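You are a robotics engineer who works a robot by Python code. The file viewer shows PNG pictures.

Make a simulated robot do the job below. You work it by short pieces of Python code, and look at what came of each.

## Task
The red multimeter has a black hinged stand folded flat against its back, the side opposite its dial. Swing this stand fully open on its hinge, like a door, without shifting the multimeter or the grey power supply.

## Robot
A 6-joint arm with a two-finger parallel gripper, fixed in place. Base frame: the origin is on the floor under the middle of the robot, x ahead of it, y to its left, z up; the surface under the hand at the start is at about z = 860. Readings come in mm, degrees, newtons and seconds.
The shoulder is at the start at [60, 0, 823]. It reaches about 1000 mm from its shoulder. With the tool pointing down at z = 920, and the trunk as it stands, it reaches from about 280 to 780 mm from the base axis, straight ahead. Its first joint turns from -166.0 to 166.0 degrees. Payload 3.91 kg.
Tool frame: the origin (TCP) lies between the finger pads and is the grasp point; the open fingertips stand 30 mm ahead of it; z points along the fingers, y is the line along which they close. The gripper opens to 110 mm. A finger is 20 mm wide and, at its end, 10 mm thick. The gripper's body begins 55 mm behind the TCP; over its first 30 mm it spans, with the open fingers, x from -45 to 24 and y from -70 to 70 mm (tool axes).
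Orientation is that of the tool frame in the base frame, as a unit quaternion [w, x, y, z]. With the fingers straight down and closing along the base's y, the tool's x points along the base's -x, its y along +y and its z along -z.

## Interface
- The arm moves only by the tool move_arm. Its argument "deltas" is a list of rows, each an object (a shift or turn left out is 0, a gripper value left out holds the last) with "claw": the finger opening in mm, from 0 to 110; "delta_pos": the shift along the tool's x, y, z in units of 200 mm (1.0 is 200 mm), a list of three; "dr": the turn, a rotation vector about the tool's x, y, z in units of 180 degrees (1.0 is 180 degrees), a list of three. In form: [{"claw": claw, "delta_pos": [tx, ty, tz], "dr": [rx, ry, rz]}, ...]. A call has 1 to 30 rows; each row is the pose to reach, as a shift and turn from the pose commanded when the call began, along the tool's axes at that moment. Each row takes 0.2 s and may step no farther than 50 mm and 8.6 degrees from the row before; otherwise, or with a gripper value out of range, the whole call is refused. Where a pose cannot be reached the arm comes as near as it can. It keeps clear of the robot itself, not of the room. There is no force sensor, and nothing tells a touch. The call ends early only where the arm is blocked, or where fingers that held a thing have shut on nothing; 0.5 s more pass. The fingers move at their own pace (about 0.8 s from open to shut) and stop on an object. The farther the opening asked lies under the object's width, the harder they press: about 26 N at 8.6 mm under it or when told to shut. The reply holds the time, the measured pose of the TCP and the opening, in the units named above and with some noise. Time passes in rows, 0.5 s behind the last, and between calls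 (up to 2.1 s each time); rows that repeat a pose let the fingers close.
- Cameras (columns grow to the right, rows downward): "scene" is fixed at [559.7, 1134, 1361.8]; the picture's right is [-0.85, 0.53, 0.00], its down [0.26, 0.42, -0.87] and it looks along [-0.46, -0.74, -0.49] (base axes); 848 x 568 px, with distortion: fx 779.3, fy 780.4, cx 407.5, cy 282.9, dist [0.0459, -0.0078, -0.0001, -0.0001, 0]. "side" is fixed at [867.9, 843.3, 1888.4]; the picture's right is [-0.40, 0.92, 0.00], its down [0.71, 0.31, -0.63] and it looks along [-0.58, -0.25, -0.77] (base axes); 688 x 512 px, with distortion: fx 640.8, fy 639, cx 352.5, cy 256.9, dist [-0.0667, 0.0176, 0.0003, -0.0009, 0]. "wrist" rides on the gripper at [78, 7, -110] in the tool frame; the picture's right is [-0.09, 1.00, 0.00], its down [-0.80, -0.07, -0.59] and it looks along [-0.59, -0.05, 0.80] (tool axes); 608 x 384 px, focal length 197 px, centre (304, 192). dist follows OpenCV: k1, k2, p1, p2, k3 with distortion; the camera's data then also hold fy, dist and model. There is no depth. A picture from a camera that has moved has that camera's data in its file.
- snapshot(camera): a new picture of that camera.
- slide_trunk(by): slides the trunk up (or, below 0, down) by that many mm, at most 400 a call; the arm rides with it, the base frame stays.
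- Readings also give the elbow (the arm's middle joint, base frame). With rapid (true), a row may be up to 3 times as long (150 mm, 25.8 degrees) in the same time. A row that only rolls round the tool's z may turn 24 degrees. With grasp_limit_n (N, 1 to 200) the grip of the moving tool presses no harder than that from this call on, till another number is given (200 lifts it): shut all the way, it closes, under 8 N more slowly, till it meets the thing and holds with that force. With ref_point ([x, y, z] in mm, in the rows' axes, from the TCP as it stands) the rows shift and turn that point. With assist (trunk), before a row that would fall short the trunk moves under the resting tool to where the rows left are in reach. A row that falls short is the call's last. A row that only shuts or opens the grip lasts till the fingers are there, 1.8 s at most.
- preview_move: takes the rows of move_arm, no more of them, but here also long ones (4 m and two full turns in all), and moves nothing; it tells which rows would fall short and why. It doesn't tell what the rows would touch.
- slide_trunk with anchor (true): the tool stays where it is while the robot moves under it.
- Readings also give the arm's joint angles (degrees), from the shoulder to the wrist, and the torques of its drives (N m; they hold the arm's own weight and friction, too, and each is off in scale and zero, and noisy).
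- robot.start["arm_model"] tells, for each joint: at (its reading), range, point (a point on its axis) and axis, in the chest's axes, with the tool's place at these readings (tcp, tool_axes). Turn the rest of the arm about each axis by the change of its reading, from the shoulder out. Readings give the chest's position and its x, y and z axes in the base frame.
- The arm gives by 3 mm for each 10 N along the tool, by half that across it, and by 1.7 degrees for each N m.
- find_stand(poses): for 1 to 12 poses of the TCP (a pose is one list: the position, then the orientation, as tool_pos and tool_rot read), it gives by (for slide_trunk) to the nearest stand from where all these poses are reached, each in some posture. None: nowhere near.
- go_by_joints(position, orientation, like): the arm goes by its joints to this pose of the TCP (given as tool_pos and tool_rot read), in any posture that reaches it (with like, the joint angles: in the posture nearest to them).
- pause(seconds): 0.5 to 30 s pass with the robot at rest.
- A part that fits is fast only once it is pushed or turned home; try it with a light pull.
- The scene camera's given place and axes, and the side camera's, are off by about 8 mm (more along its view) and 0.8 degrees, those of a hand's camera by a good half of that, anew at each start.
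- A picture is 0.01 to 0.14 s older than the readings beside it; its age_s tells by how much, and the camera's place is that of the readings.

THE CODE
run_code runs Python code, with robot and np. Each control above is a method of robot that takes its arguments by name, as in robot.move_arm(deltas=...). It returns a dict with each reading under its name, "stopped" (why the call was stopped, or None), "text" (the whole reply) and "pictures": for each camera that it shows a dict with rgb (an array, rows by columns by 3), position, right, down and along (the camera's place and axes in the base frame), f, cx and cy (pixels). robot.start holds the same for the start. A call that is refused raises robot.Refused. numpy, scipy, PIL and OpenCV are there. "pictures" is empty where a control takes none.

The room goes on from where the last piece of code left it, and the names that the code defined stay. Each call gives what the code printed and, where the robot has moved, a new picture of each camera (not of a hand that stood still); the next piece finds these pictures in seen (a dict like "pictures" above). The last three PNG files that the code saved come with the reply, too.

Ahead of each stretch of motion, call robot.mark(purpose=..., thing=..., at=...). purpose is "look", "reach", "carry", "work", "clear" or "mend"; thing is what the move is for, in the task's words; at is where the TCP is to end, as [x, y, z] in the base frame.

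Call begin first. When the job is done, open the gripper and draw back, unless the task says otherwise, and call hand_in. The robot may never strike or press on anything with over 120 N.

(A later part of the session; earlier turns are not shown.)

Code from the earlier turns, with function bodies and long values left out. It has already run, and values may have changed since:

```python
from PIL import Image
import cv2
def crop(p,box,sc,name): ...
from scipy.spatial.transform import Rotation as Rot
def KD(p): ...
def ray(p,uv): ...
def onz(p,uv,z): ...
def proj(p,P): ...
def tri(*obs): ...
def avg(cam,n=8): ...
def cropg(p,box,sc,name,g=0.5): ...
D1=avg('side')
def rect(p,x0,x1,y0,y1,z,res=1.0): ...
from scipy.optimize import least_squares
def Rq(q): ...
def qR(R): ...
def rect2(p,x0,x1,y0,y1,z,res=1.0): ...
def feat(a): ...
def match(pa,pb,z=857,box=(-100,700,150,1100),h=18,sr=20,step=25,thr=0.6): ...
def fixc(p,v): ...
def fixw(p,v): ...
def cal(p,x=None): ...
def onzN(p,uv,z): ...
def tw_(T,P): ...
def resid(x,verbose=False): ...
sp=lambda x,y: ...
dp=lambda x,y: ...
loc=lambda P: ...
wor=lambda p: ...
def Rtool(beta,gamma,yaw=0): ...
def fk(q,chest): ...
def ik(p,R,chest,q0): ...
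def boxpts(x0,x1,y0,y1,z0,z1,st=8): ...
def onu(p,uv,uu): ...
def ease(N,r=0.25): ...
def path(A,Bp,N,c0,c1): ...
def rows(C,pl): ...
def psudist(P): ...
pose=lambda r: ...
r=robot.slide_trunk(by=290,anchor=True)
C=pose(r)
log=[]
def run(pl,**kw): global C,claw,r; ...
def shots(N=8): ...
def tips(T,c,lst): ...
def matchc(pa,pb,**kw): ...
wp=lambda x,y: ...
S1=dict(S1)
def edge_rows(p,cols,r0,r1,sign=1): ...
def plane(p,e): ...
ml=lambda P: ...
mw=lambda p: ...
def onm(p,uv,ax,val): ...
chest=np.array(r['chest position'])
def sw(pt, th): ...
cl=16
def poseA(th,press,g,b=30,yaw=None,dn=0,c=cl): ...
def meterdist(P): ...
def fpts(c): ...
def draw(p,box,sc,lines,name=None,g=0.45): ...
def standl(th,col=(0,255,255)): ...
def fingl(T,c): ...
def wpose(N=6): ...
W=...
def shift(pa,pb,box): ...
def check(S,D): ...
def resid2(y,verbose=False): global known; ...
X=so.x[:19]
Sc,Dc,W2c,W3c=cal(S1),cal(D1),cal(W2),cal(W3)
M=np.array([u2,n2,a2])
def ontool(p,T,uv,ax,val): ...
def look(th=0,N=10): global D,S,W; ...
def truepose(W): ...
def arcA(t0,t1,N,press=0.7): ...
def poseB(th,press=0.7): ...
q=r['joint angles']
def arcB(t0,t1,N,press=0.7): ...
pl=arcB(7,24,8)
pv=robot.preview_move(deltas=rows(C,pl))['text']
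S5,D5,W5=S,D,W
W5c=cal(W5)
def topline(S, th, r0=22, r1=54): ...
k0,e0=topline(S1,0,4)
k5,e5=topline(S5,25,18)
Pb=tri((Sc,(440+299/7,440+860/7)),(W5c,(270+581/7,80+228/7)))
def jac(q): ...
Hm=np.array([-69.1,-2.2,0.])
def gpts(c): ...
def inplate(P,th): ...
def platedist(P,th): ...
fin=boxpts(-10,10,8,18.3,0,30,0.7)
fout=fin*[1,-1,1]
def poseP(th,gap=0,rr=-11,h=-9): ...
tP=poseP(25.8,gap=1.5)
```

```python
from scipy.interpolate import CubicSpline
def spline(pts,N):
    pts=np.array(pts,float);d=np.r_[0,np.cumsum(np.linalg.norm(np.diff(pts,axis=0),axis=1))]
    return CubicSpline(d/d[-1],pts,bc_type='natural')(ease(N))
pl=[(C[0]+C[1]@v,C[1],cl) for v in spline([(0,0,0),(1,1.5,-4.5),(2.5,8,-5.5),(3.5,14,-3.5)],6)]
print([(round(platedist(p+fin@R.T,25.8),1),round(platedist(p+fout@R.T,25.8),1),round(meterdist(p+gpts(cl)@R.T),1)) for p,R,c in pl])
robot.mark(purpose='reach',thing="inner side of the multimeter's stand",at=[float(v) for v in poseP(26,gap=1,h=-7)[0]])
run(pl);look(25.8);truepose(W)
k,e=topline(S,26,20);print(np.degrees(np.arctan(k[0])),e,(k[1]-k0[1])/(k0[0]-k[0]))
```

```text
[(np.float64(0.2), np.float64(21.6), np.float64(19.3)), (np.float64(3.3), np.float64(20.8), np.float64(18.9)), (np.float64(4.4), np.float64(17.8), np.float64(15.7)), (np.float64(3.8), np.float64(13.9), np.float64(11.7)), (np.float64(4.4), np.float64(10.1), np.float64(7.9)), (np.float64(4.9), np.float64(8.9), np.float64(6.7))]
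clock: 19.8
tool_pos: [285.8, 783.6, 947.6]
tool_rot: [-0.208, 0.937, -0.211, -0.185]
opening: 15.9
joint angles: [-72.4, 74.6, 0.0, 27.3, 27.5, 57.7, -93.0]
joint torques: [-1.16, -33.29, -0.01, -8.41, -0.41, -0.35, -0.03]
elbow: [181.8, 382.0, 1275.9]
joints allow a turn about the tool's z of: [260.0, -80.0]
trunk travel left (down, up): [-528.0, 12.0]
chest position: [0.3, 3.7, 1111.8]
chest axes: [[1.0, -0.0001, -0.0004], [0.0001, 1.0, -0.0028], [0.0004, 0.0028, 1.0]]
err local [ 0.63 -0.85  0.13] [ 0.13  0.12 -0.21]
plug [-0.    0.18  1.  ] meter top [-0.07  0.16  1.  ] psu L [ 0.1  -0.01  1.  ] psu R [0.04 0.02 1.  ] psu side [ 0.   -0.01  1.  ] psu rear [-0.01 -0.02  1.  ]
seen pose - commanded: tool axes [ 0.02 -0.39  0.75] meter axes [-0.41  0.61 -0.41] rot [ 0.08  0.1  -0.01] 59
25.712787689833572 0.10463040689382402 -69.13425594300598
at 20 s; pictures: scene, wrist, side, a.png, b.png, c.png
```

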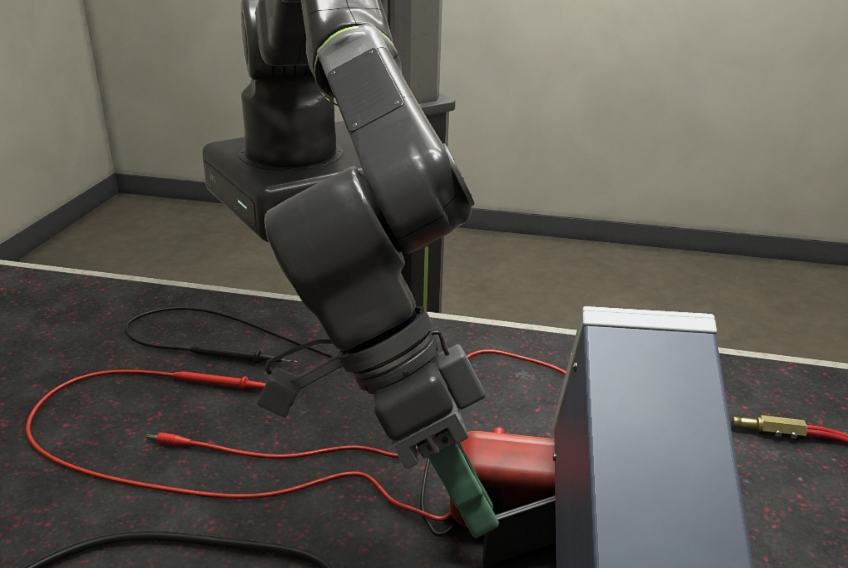

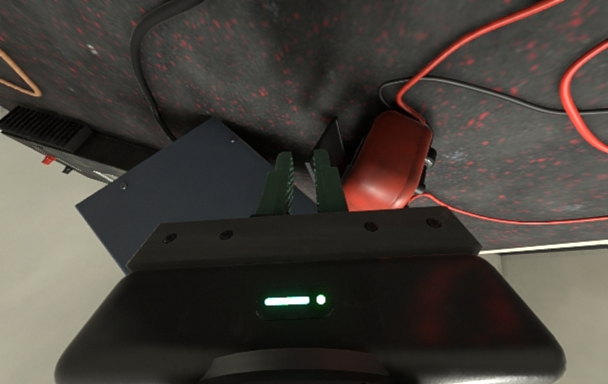

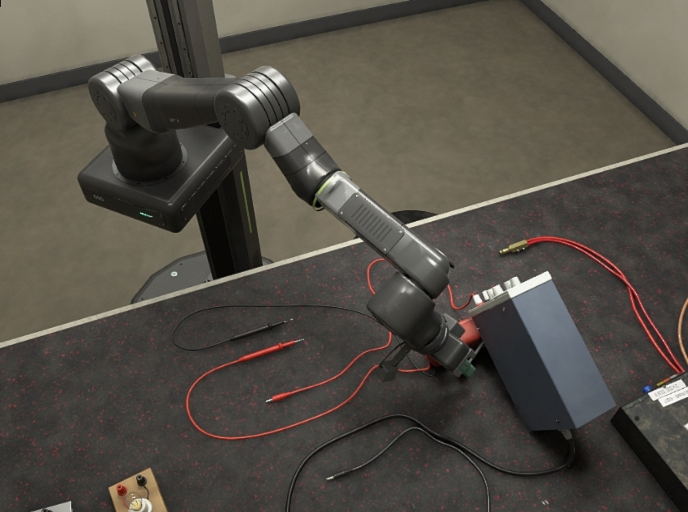

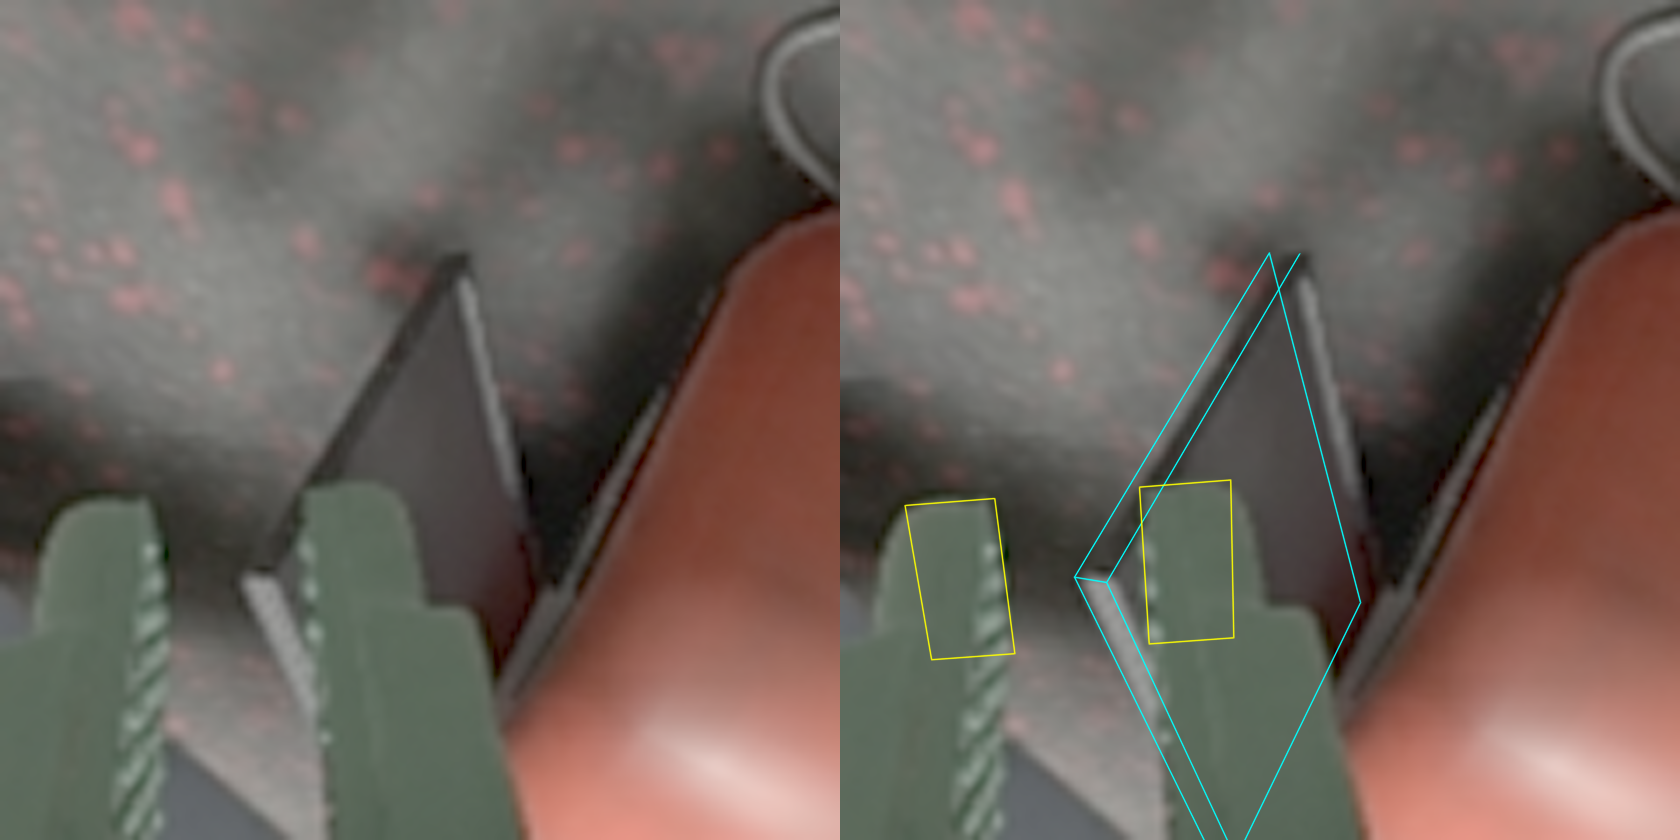

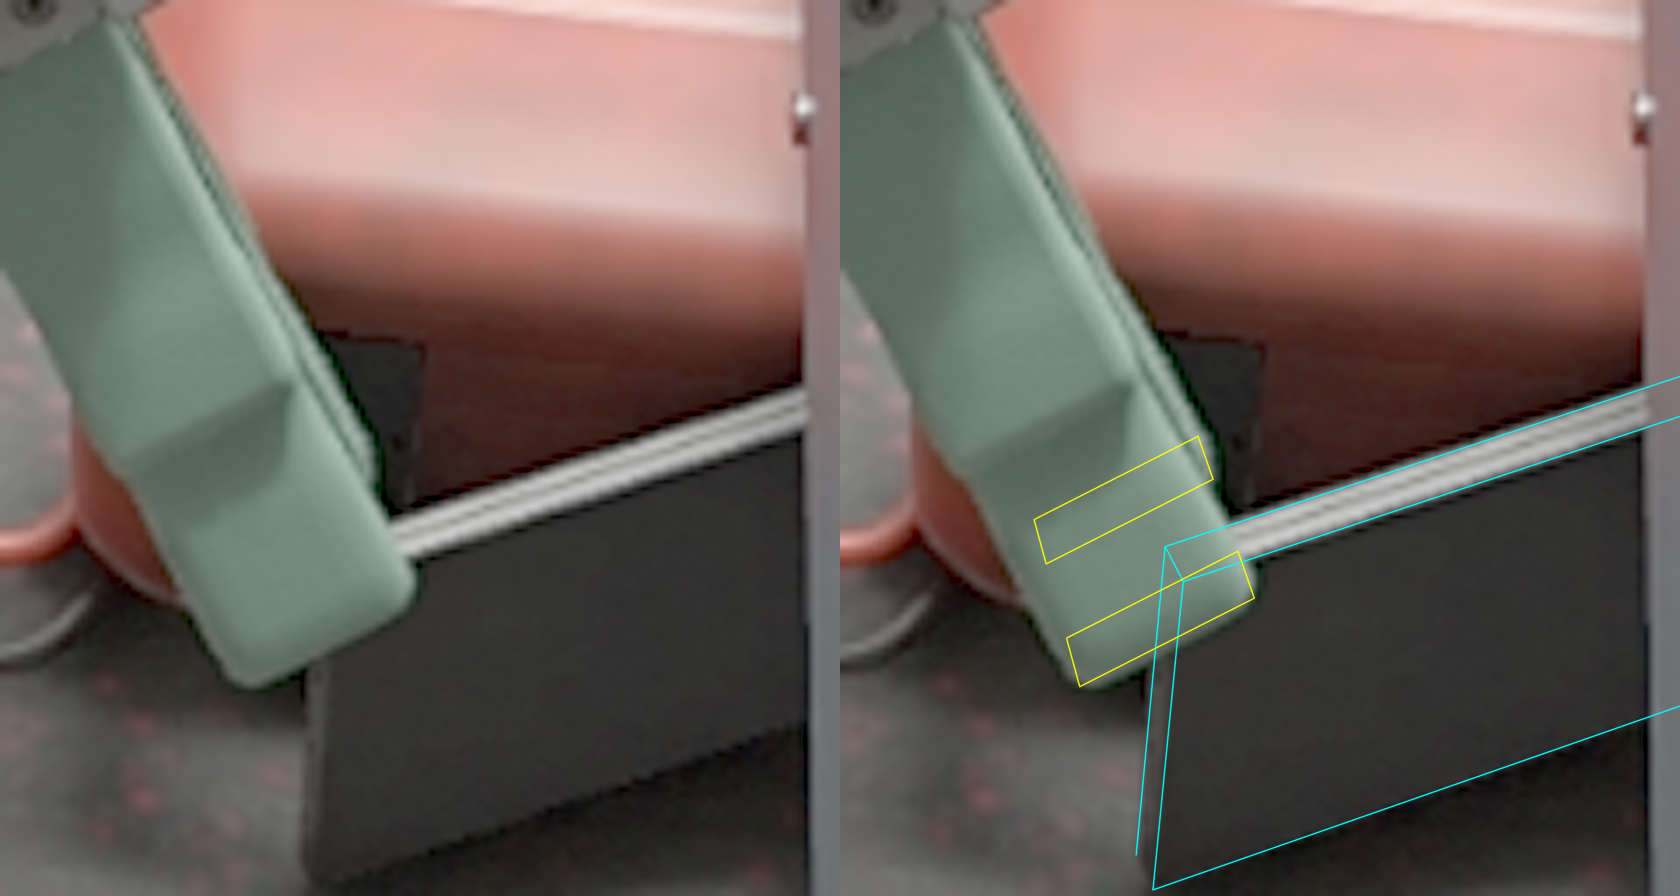

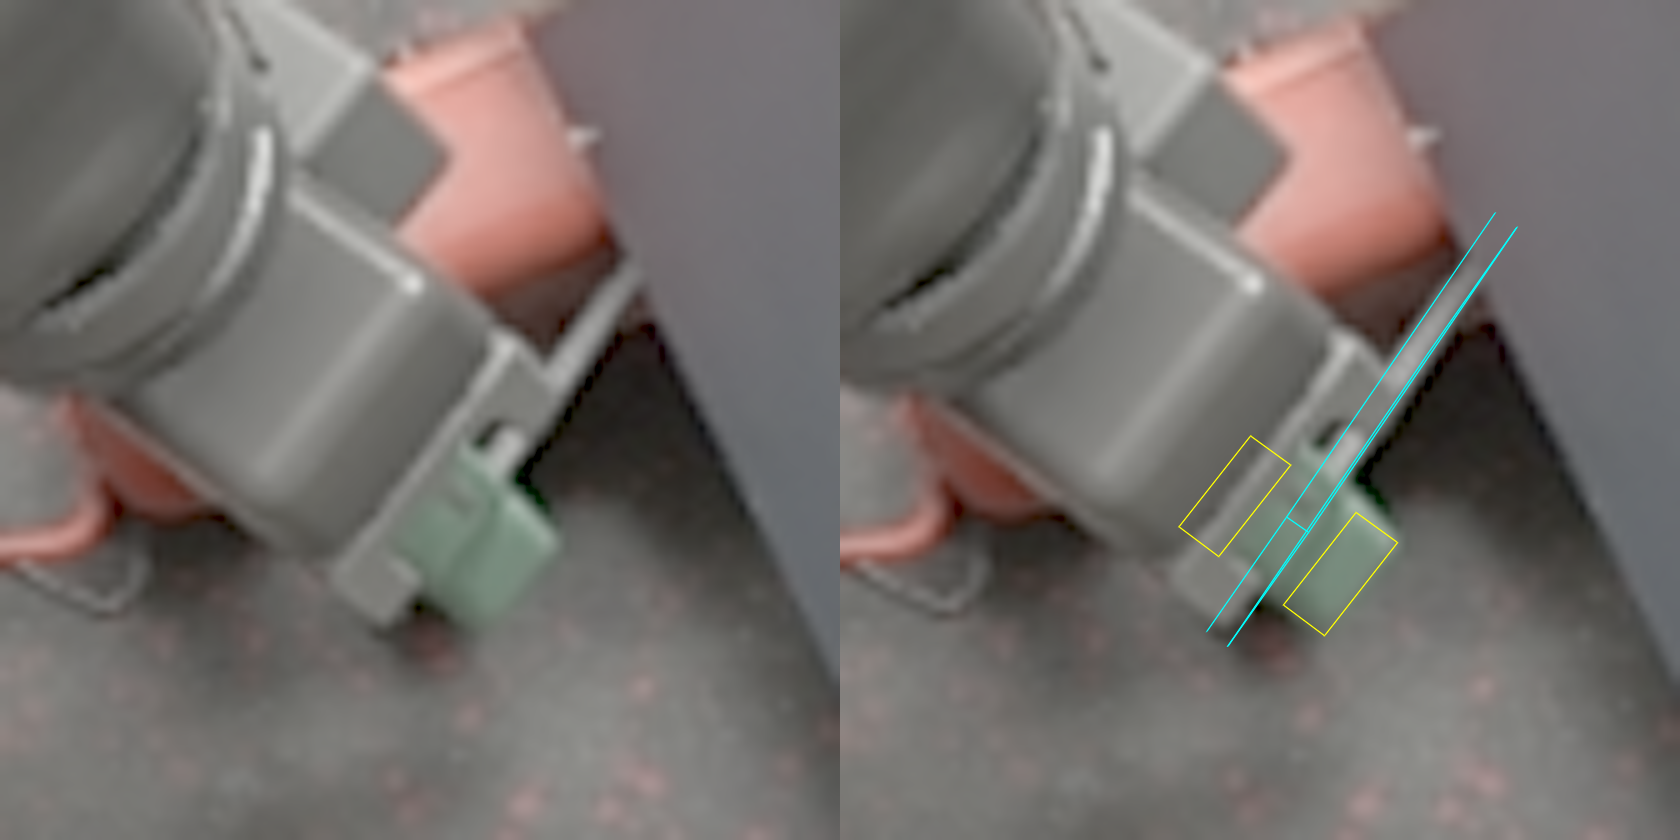

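```python
S6,D6,W6=S,D,W;tau0=np.array(r['joint torques'])
def poseP(th,gap=0,rr=-10,h=-7.5):
    R=Rtool(np.interp(th,[26,65],[30,37]),np.interp(th,[26,45,65],[14,17.5,22]),np.interp(th,[26,65],[16.8,20]))
    V=np.array([[-10,8,30.],[10,8,30.]])
    p=sw((rr,-4.3-gap,h),th)-R@V[0]
    L=inplate(p+V@R.T,th);ex=L[:,1].max()-L[0,1]
    return p-ex*(sw((0,1,0),th)-sw((0,0,0),th)),R
def quiet(pl):
    global C,claw,r
    r=robot.move_arm(deltas=rows(C,pl));C=(pl[-1][0],pl[-1][1]);claw=pl[-1][2];log.append((C,r))
def meas(th):
    Sx=avg('scene',5);k,e=topline(Sx,th,24)
    a=shift(S6,Sx,(491,422,510,436,'r'));b=shift(S6,Sx,(505,426,560,444,'r'));c=shift(S6,Sx,(574,300,600,332,'g'))
    dt=np.array(r['joint torques'])-tau0
    print('cmd',th,'stand',round(np.degrees(np.arctan(k[0])),2),round(e,2),'hinge',round((k[1]-k0[1])/(k0[0]-k[0]),1),'plug',a,'top',b,'psu',c,'dtau',dt,r['stopped'])
    return max(np.abs(a[:2]).max(),np.abs(b[:2]).max(),np.abs(c[:2]).max()),dt
robot.mark(purpose='work',thing="the multimeter's black hinged stand",at=[float(v) for v in poseP(36)[0]])
e1=poseP(28);ps=spline([C[0],poseP(25.7,gap=2,h=-5)[0],e1[0]],6)
pl=[(p,x[1],cl) for p,x in zip(ps,path(C,e1,6,cl,cl))]
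print([(round(platedist(p+fin@R.T,25.7),1),round(platedist(p+fout@R.T,25.7),1),round(meterdist(p+gpts(cl)@R.T),1)) for p,R,c in pl])
quiet(pl);thc=28;mv,dt=meas(thc)
while thc<37 and mv<0.25 and abs(dt[4])+abs(dt[5])<0.55 and not r['stopped']:
    quiet([poseP(thc+d)+(cl,) for d in(1.25,2.5)]);thc+=2.5;mv,dt=meas(thc)
look(thc);truepose(W);
```

```text
[(np.float64(4.5), np.float64(8.2), np.float64(6.0)), (np.float64(3.8), np.float64(6.3), np.float64(4.1)), (np.float64(2.8), np.float64(5.8), np.float64(2.9)), (np.float64(1.0), np.float64(6.3), np.float64(3.1)), (np.float64(0.0), np.float64(7.7), np.float64(4.6)), (np.float64(0.0), np.float64(8.3), np.float64(5.2))]
cmd 28 stand 26.9 0.11 hinge -69.1 plug [-0.02 -0.01  1.  ] top [ 0. -0.  1.] psu [-0.02  0.    1.  ] dtau [ 0.55  0.22  0.08 -0.13 -0.07  0.14  0.1 ] None
cmd 30.5 stand 31.54 0.1 hinge -69.0 plug [ 0.01 -0.05  1.  ] top [ 0.03 -0.11  1.  ] psu [-0.04 -0.    1.  ] dtau [-0.15 -0.01 -0.18 -0.33 -0.11  0.16  0.09] None
cmd 33.0 stand 31.59 0.09 hinge -68.9 plug [ 0.02 -0.07  1.  ] top [ 0.02 -0.1   1.  ] psu [-0.04 -0.01  1.  ] dtau [-0.25 -0.08 -0.18 -0.43  0.08 -0.05  0.07] None
cmd 35.5 stand 32.49 0.1 hinge -70.5 plug [-0.42  1.21  1.  ] top [-0.3   0.96  1.  ] psu [0.08 0.   1.  ] dtau [-0.61  0.   -0.06 -0.85  0.08 -0.37  0.13] None
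plug [-0.43  1.4   1.  ] meter top [-0.36  1.13  0.99] psu L [ 0.2  -0.02  1.  ] psu R [0.2  0.03 1.  ] psu side [ 0.05 -0.02  1.  ] psu rear [-0.01 -0.05  1.  ]
seen pose - commanded: tool axes [ 0.21  0.04 -0.44] meter axes [ 0.41 -0.12  0.24] rot [-0.44 -0.1   0.28] 46
at 24 s; pictures: scene, wrist, side, a.png, b.png, c.png
```

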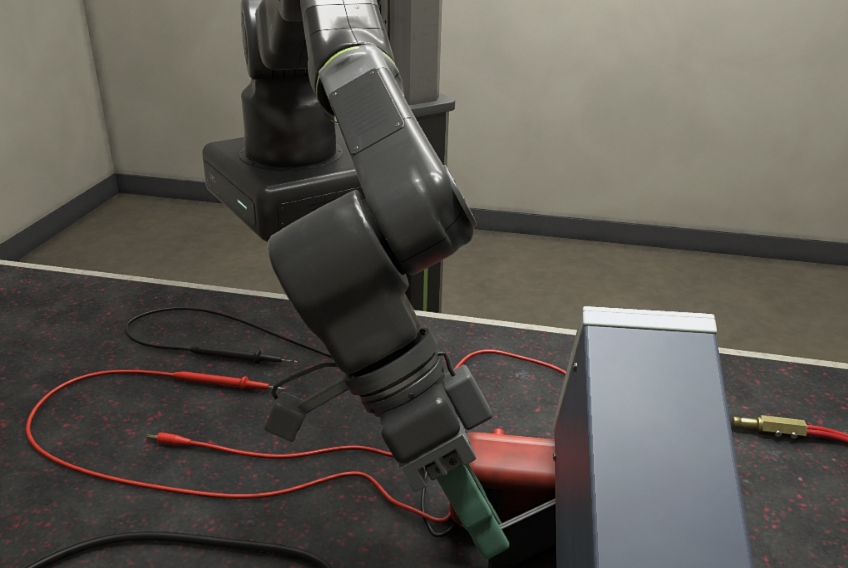

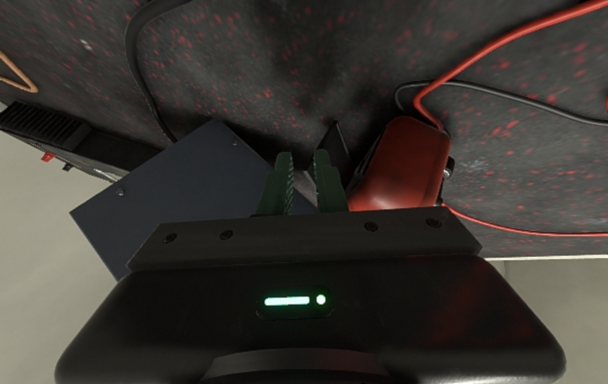

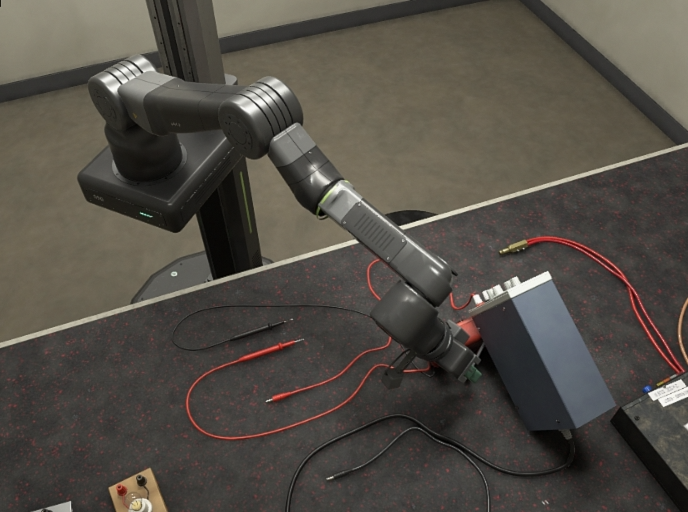

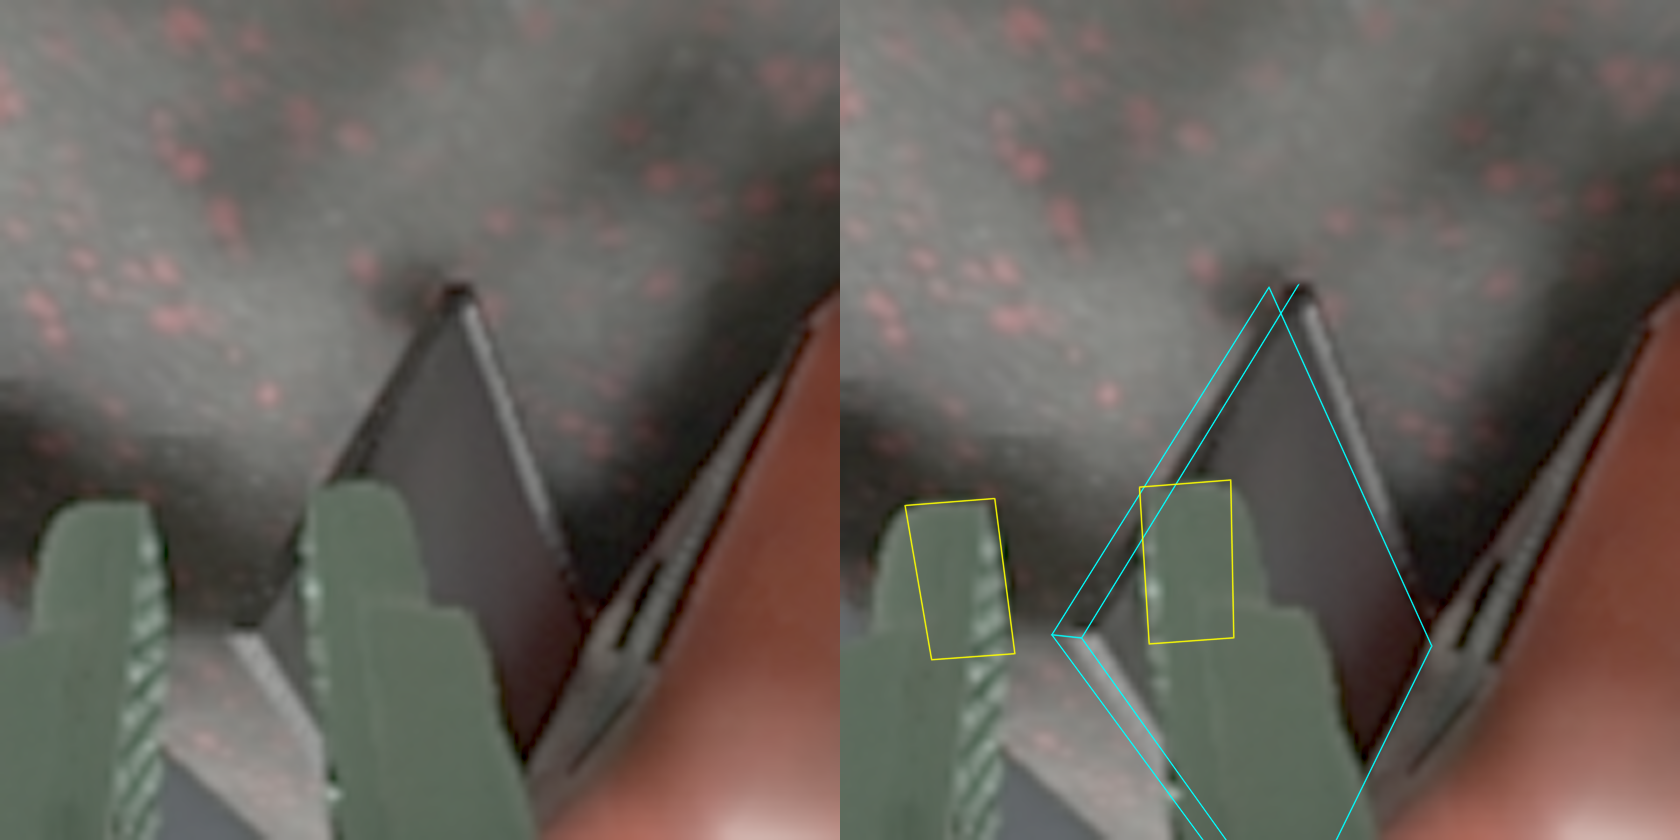

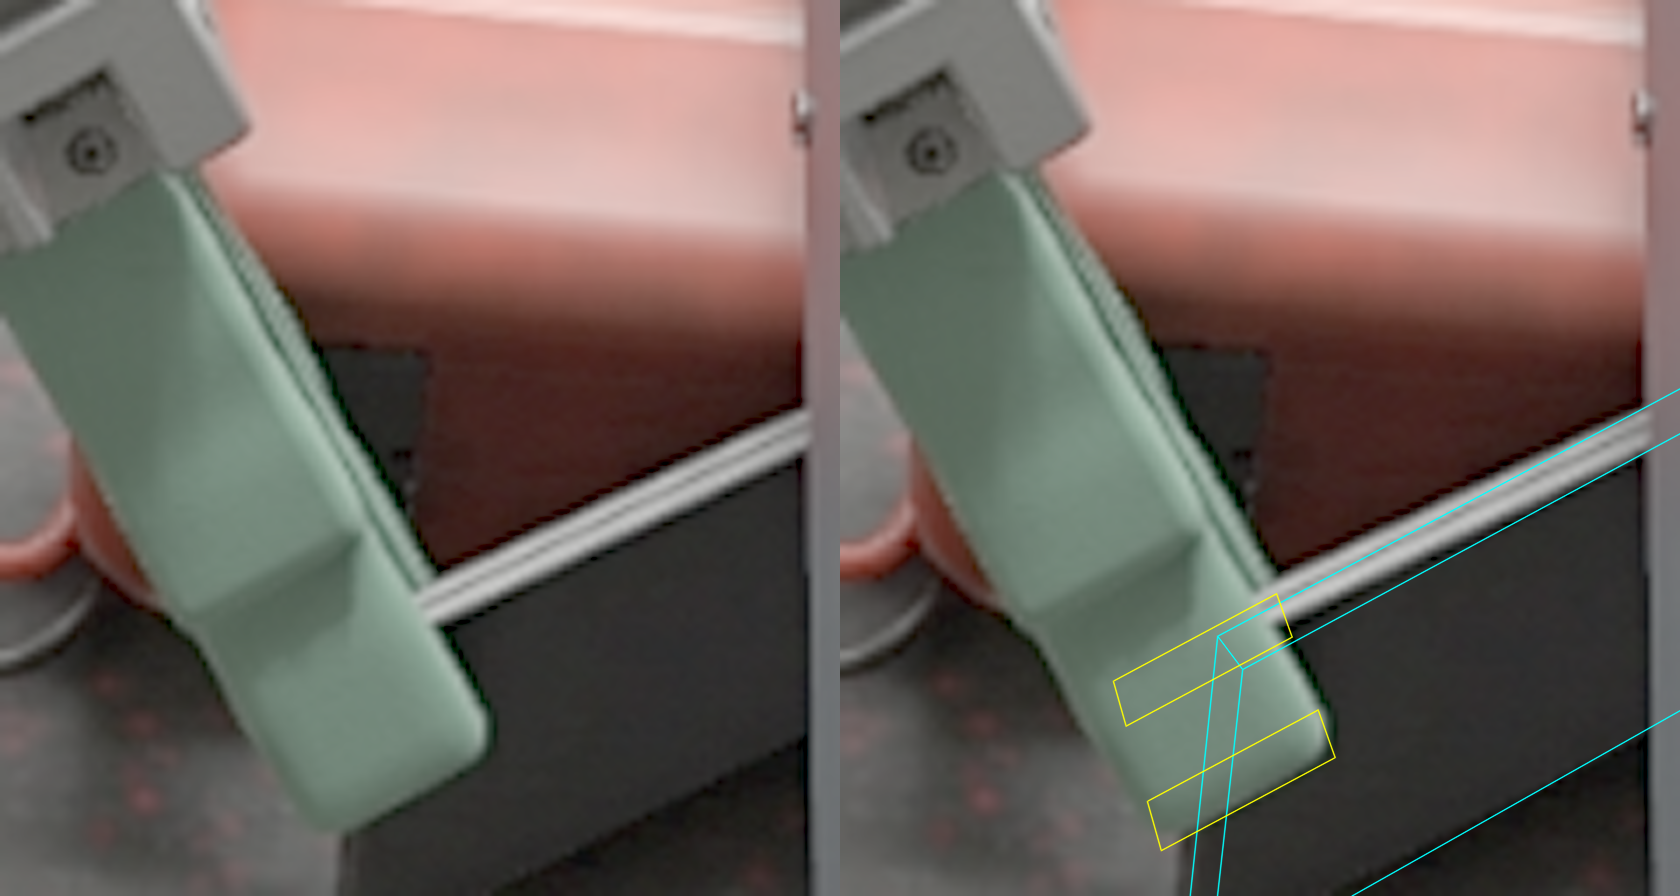

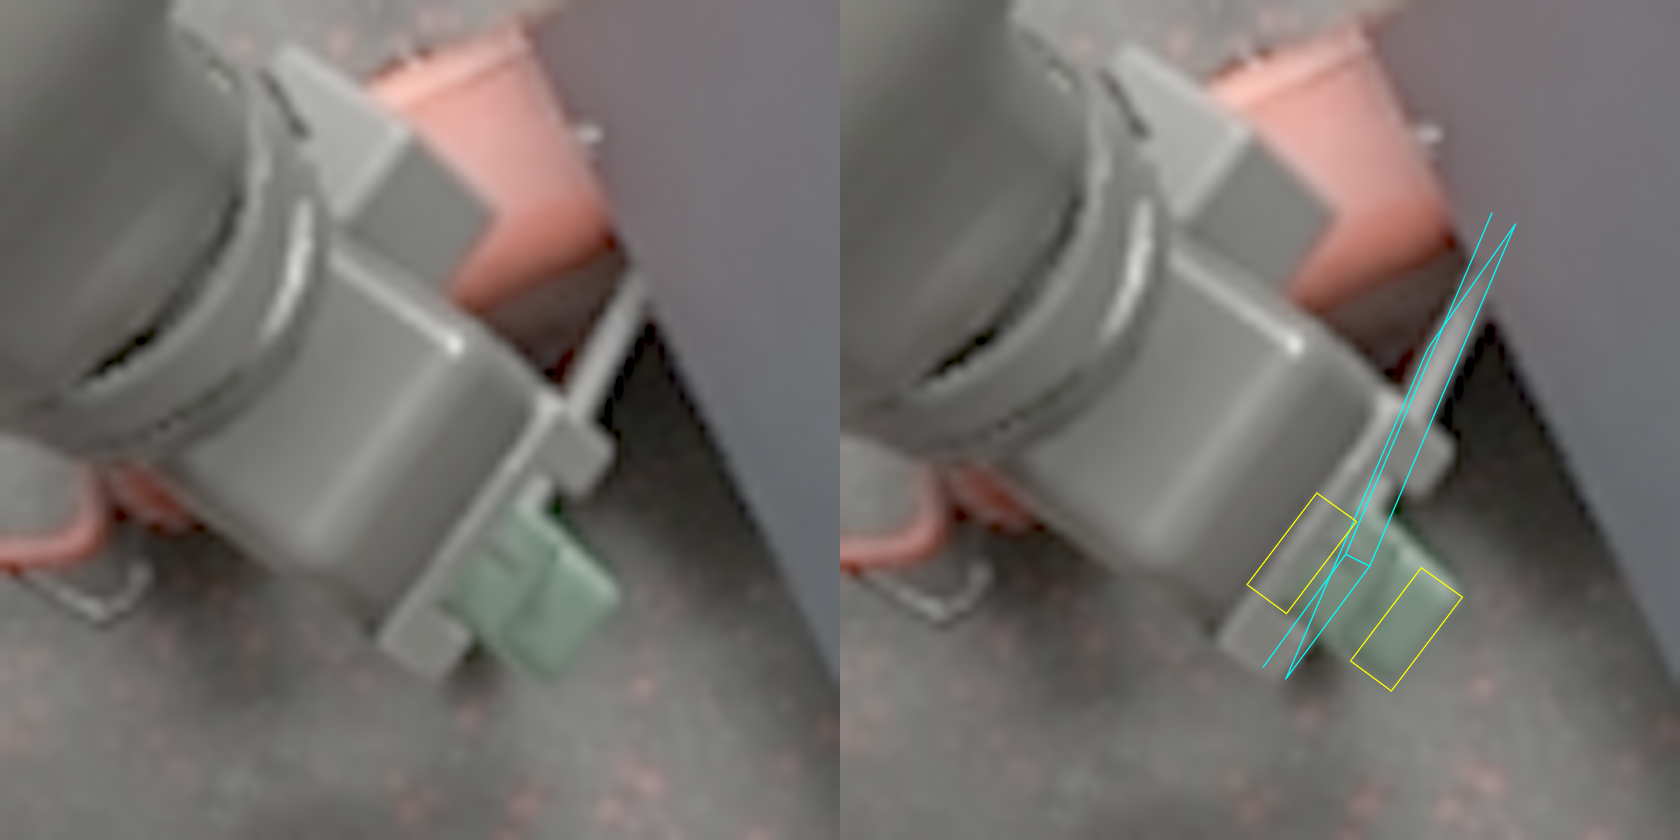

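```python
S7,D7,W7=shots(24)
for p in(S7,D7,W7):p['T']=C
W7['T']=truepose(W7);W6['T']=log[5][0];W6['T']=truepose(W6);W6c,W7c=cal(W6),cal(W7)
from scipy.ndimage import map_coordinates
def edgefit(p,a,b,hw=3,ch=None,N=30,lin=True,sign=0):
    a=np.array(a,float);b=np.array(b,float);d=(b-a)/np.linalg.norm(b-a);m=np.array([-d[1],d[0]])
    g=p['rgbf'].mean(-1) if ch is None else ch(p['rgbf'])
    ts=np.arange(-hw,hw+.01,0.1);out=[]
    for t in np.linspace(0,1,N):
        c=a+(b-a)*t;v=0
        for e in(-.7,0,.7):
            P=c+e*d+ts[:,None]*m-0.5;v=v+map_coordinates(g,[P[:,1],P[:,0]],order=3,mode='nearest')
        dv=np.gradient(v);dv=np.abs(dv) if sign==0 else dv*sign
        w=np.clip(dv-0.6*dv.max(),0,None);out.append(c+m*(w*ts).sum()/w.sum())
    out=np.array(out);x=(out-a)@d;y=(out-a)@m
    k=least_squares(lambda k:(k[0]*x+k[1]-y)/0.15,[0,np.median(y)],loss='cauchy').x
    L=np.linalg.norm(b-a)
    return a+m*k[1],b+m*(k[0]*L+k[1]),np.median(abs(k[0]*x+k[1]-y))
def isect(l1,l2):
    h=lambda l:np.cross(np.r_[l[0],1],np.r_[l[1],1]);x=np.cross(h(l1),h(l2));return x[:2]/x[2]
red=lambda a:a[...,0]-a[...,1]
for nm,Sx in(('start',S1),('before',S6),('now',S7)):
    l=edgefit(Sx,(478,431),(550,437.3),3,lambda a:a[...,0],60,sign=1);P=[onz(Sc,x,X[18]+86) for x in l[:2]];P=ml(P)
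    print(nm,l,np.degrees(np.arctan2(*(P[0]-P[1])[[1,0]])))
print('cover corner',shift(S6,S7,(493,485,508,500,'r')),'plug',shift(S6,S7,(491,422,510,436,'r')))
k,e=topline(S7,33,22);print(np.degrees(np.arctan(k[0])),e)
# local table height from speckles near the corner
for Wx in(W5,W6,W7):
  for Fx in (S1,D1):
    m=match(cal(Wx),cal(Fx),z=X[18],box=(215,400,700,900),h=10,sr=5,step=8,thr=0.7)
    zs=[tri((cal(Wx),a),(cal(Fx),b))[0][2]-X[18] for a,b,*_ in m];print(Fx['k'],len(m),np.round(np.median(zs),2),np.round(np.std(zs),2))
Image.fromarray(np.hstack([cropg(Wx,b,20,None,0.4) for Wx,b in((W5,(335,100,365,130)),(W6,(320,104,350,134)),(W7,(320,108,350,138)))])).save('a.png')
def stretch(p,box,sc,lo,hi):
    a=cv2.resize(p['rgbf'][box[1]:box[3],box[0]:box[2]].astype(np.float32),None,fx=sc,fy=sc,interpolation=cv2.INTER_CUBIC);return (np.clip((a-lo)/(hi-lo),0,1)*255).astype(np.uint8)
Image.fromarray(np.hstack([stretch(Sx,(475,535,520,568),18,0,50) for Sx in(S5,S6)])).save('b.png')
```

```text
seen pose - commanded: tool axes [ 0.22  0.03 -0.43] meter axes [ 0.41 -0.11  0.23] rot [-0.44 -0.1   0.28] 45
seen pose - commanded: tool axes [ 0.02 -0.39  0.75] meter axes [-0.41  0.61 -0.41] rot [ 0.08  0.1  -0.01] 59
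start (array([478.03, 430.67]), array([549.93, 438.06]), np.float64(0.1521243355256548)) -2.5849989667385165
before (array([478.02, 430.82]), array([549.93, 438.15]), np.float64(0.14330420903018776)) -2.522934684384156
now (array([477.89, 432.2 ]), array([549.85, 438.96]), np.float64(0.1320682495954344)) -1.7921082952096572
cover corner [0.54 0.96 0.99] plug [-0.41  1.2   1.  ]
32.61855281444704 0.10387833893243852
s 12 0.12 0.08
d 210 0.05 0.32
s 13 0.09 0.08
d 218 0.0 0.26
s 9 0.14 0.04
d 188 0.03 0.26
at 24 s; pictures: a.png, b.png
```

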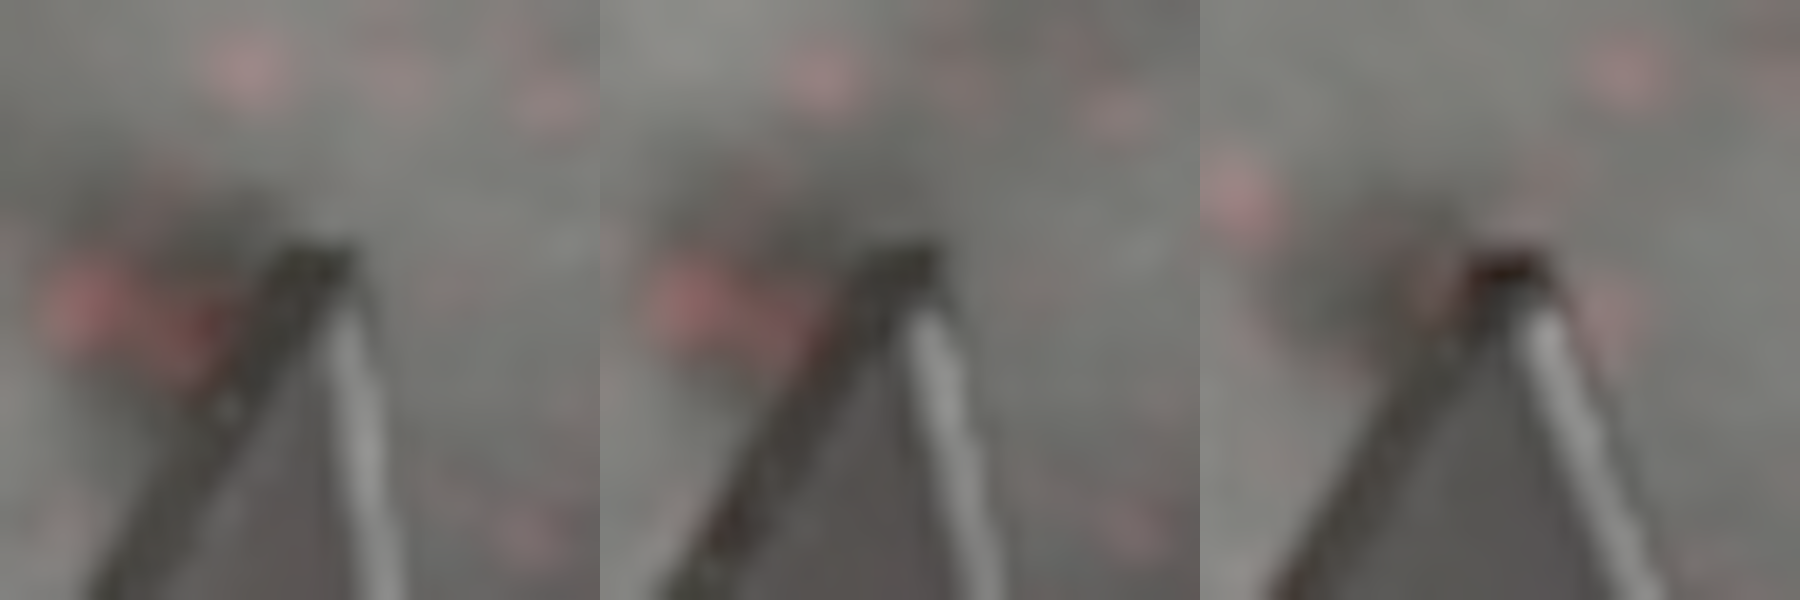

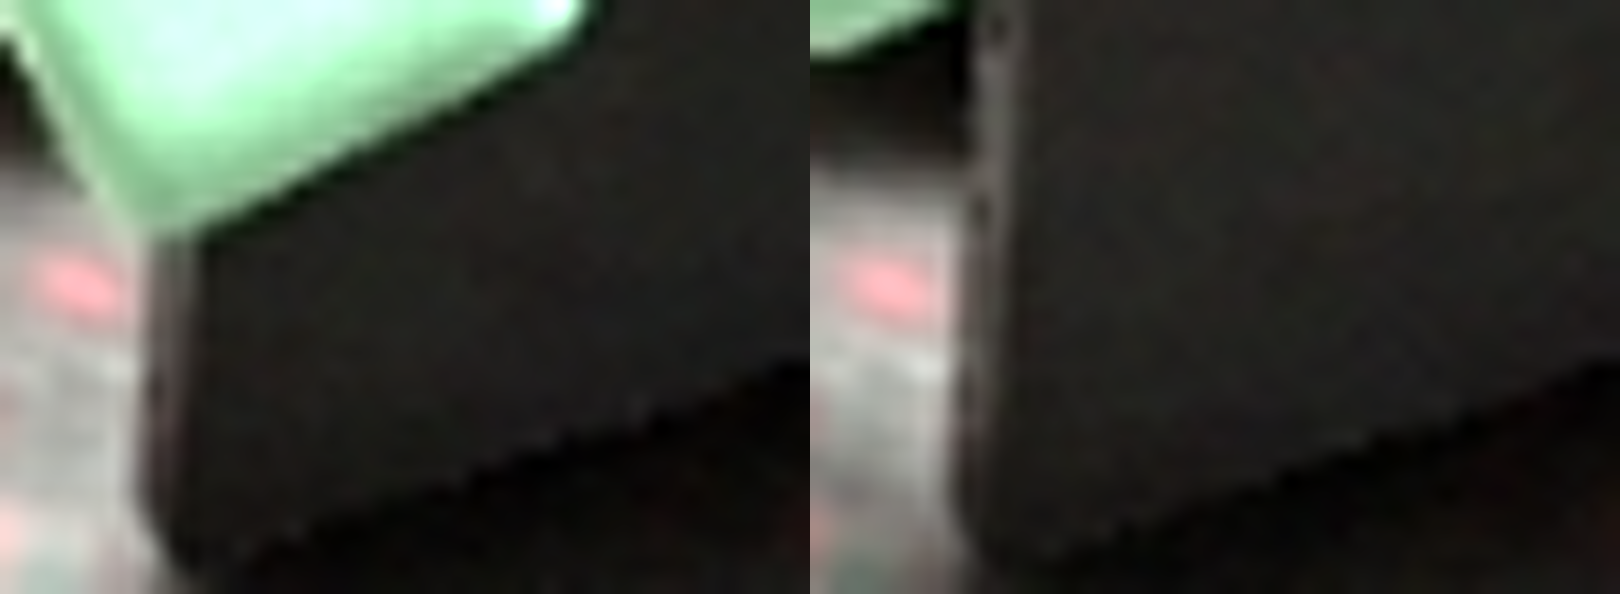

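```python
res=[]
for Sx,Wx,ab in((S5,W5,((270+420/7,80+465/7),(270+500/7,80+322/7))),(S6,W6,((270+325/7,80+445/7),(270+395/7,80+328/7)))):
    lb=edgefit(Sx,(490,565.6),(540,547.3),2.5,None,50,sign=-1)
    lo=edgefit(Sx,(486.0,550),(485,563),1.2,None,20,sign=1)
    c=isect(lb,lo);Wc=cal(Wx)
    for nm,ch in(('srgb',None),('lin',lambda a:(a.mean(-1)/255)**2.2)):
        lw=edgefit(Wx,*ab,2.0,ch,30,sign=-1)
        nw=plane(Wc,lw[:2]);o,d=ray(Sc,c);P=o+d*((Wc['position']-o)@nw)/(d@nw)
        print(nm,c,lb[2],lo[2],lw[2],'corner',ml(P),'height',round(P[2]-X[18],2),'in wrist',proj(Wc,P))
# closed state
lb=edgefit(S1,(479,533.2),(545,539),2.5,None,50,sign=-1);print(lb,[onm(Sc,x,1,0) for x in lb[:2]])
lt=edgefit(S1,(482,488.4),(550,494),2.0,None,50,sign=-1);print(lt,[onm(Sc,x,1,0) for x in lt[:2]])
lt=edgefit(S1,(482,483.3),(550,488.9),2.0,None,50,sign=1);print(lt,[onm(Sc,x,2,0) for x in lt[:2]])
# free edge now, seen from the wrist
for Wx,ab in((W6,((270+325/7,80+445/7),(270+395/7,80+328/7))),(W7,((270+335/7,80+455/7),(270+400/7,80+352/7)))):
    lw=edgefit(Wx,*ab,2.0,None,30,sign=-1);Wc=cal(Wx);nw=plane(Wc,lw[:2])
    for h in(-20,-45):
        ths=np.arange(20,40,.02);v=[abs((sw((0,0,h),t)-Wc['position'])@nw) for t in ths];print(h,ths[np.argmin(v)])
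# meter's motion seen from the wrist camera: silhouettes against the meter frame
Image.fromarray(np.hstack([cropg(W6,(340,95,460,215),7,None,0.45),cropg(W7,(350,100,470,220),7,None,0.45)])).save('a.png')
Image.fromarray(np.hstack([cropg(W6,(380,60,480,140),8,None,0.45),cropg(W7,(390,60,490,140),8,None,0.45)])).save('b.png')
```

```text
srgb [484.26 567.02] 0.14428997734029564 0.1118730134734867 0.029665356254101327 corner [ -7.57  28.8  -60.28] height 0.95 in wrist [[349.64 111.13]]
lin [484.26 567.02] 0.14428997734029564 0.1118730134734867 0.04146768171344517 corner [ -7.55  29.16 -59.7 ] height 1.45 in wrist [[349.06 111.37]]
srgb [484.43 567.1 ] 0.11401127759586875 0.09907336908468581 0.033704713738726036 corner [ -7.72  28.66 -60.6 ] height 0.65 in wrist [[334.03 115.23]]
lin [484.43 567.1 ] 0.11401127759586875 0.09907336908468581 0.047013608487298755 corner [ -7.7   28.91 -60.19] height 1.02 in wrist [[333.61 115.4 ]]
(array([479.02, 533.  ]), array([545.02, 538.77]), np.float64(0.19291457692264646)) [array([ -2.71,   0.  , -58.78]), array([-55.87,   0.  , -58.97])]
(array([482.03, 488.08]), array([550.05, 493.38]), np.float64(0.07766651407992015)) [array([-2.05,  0.  ,  0.53]), array([-53.63,   0.  ,   0.72])]
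(array([481.97, 483.71]), array([549.97, 489.24]), np.float64(0.08822019959537203)) [array([-1.93, -4.42,  0.  ]), array([-53.85,  -4.32,   0.  ])]
-20 25.019999999999893
-45 24.7399999999999
-20 33.019999999999726
-45 32.839999999999726
at 24 s; pictures: a.png, b.png
```

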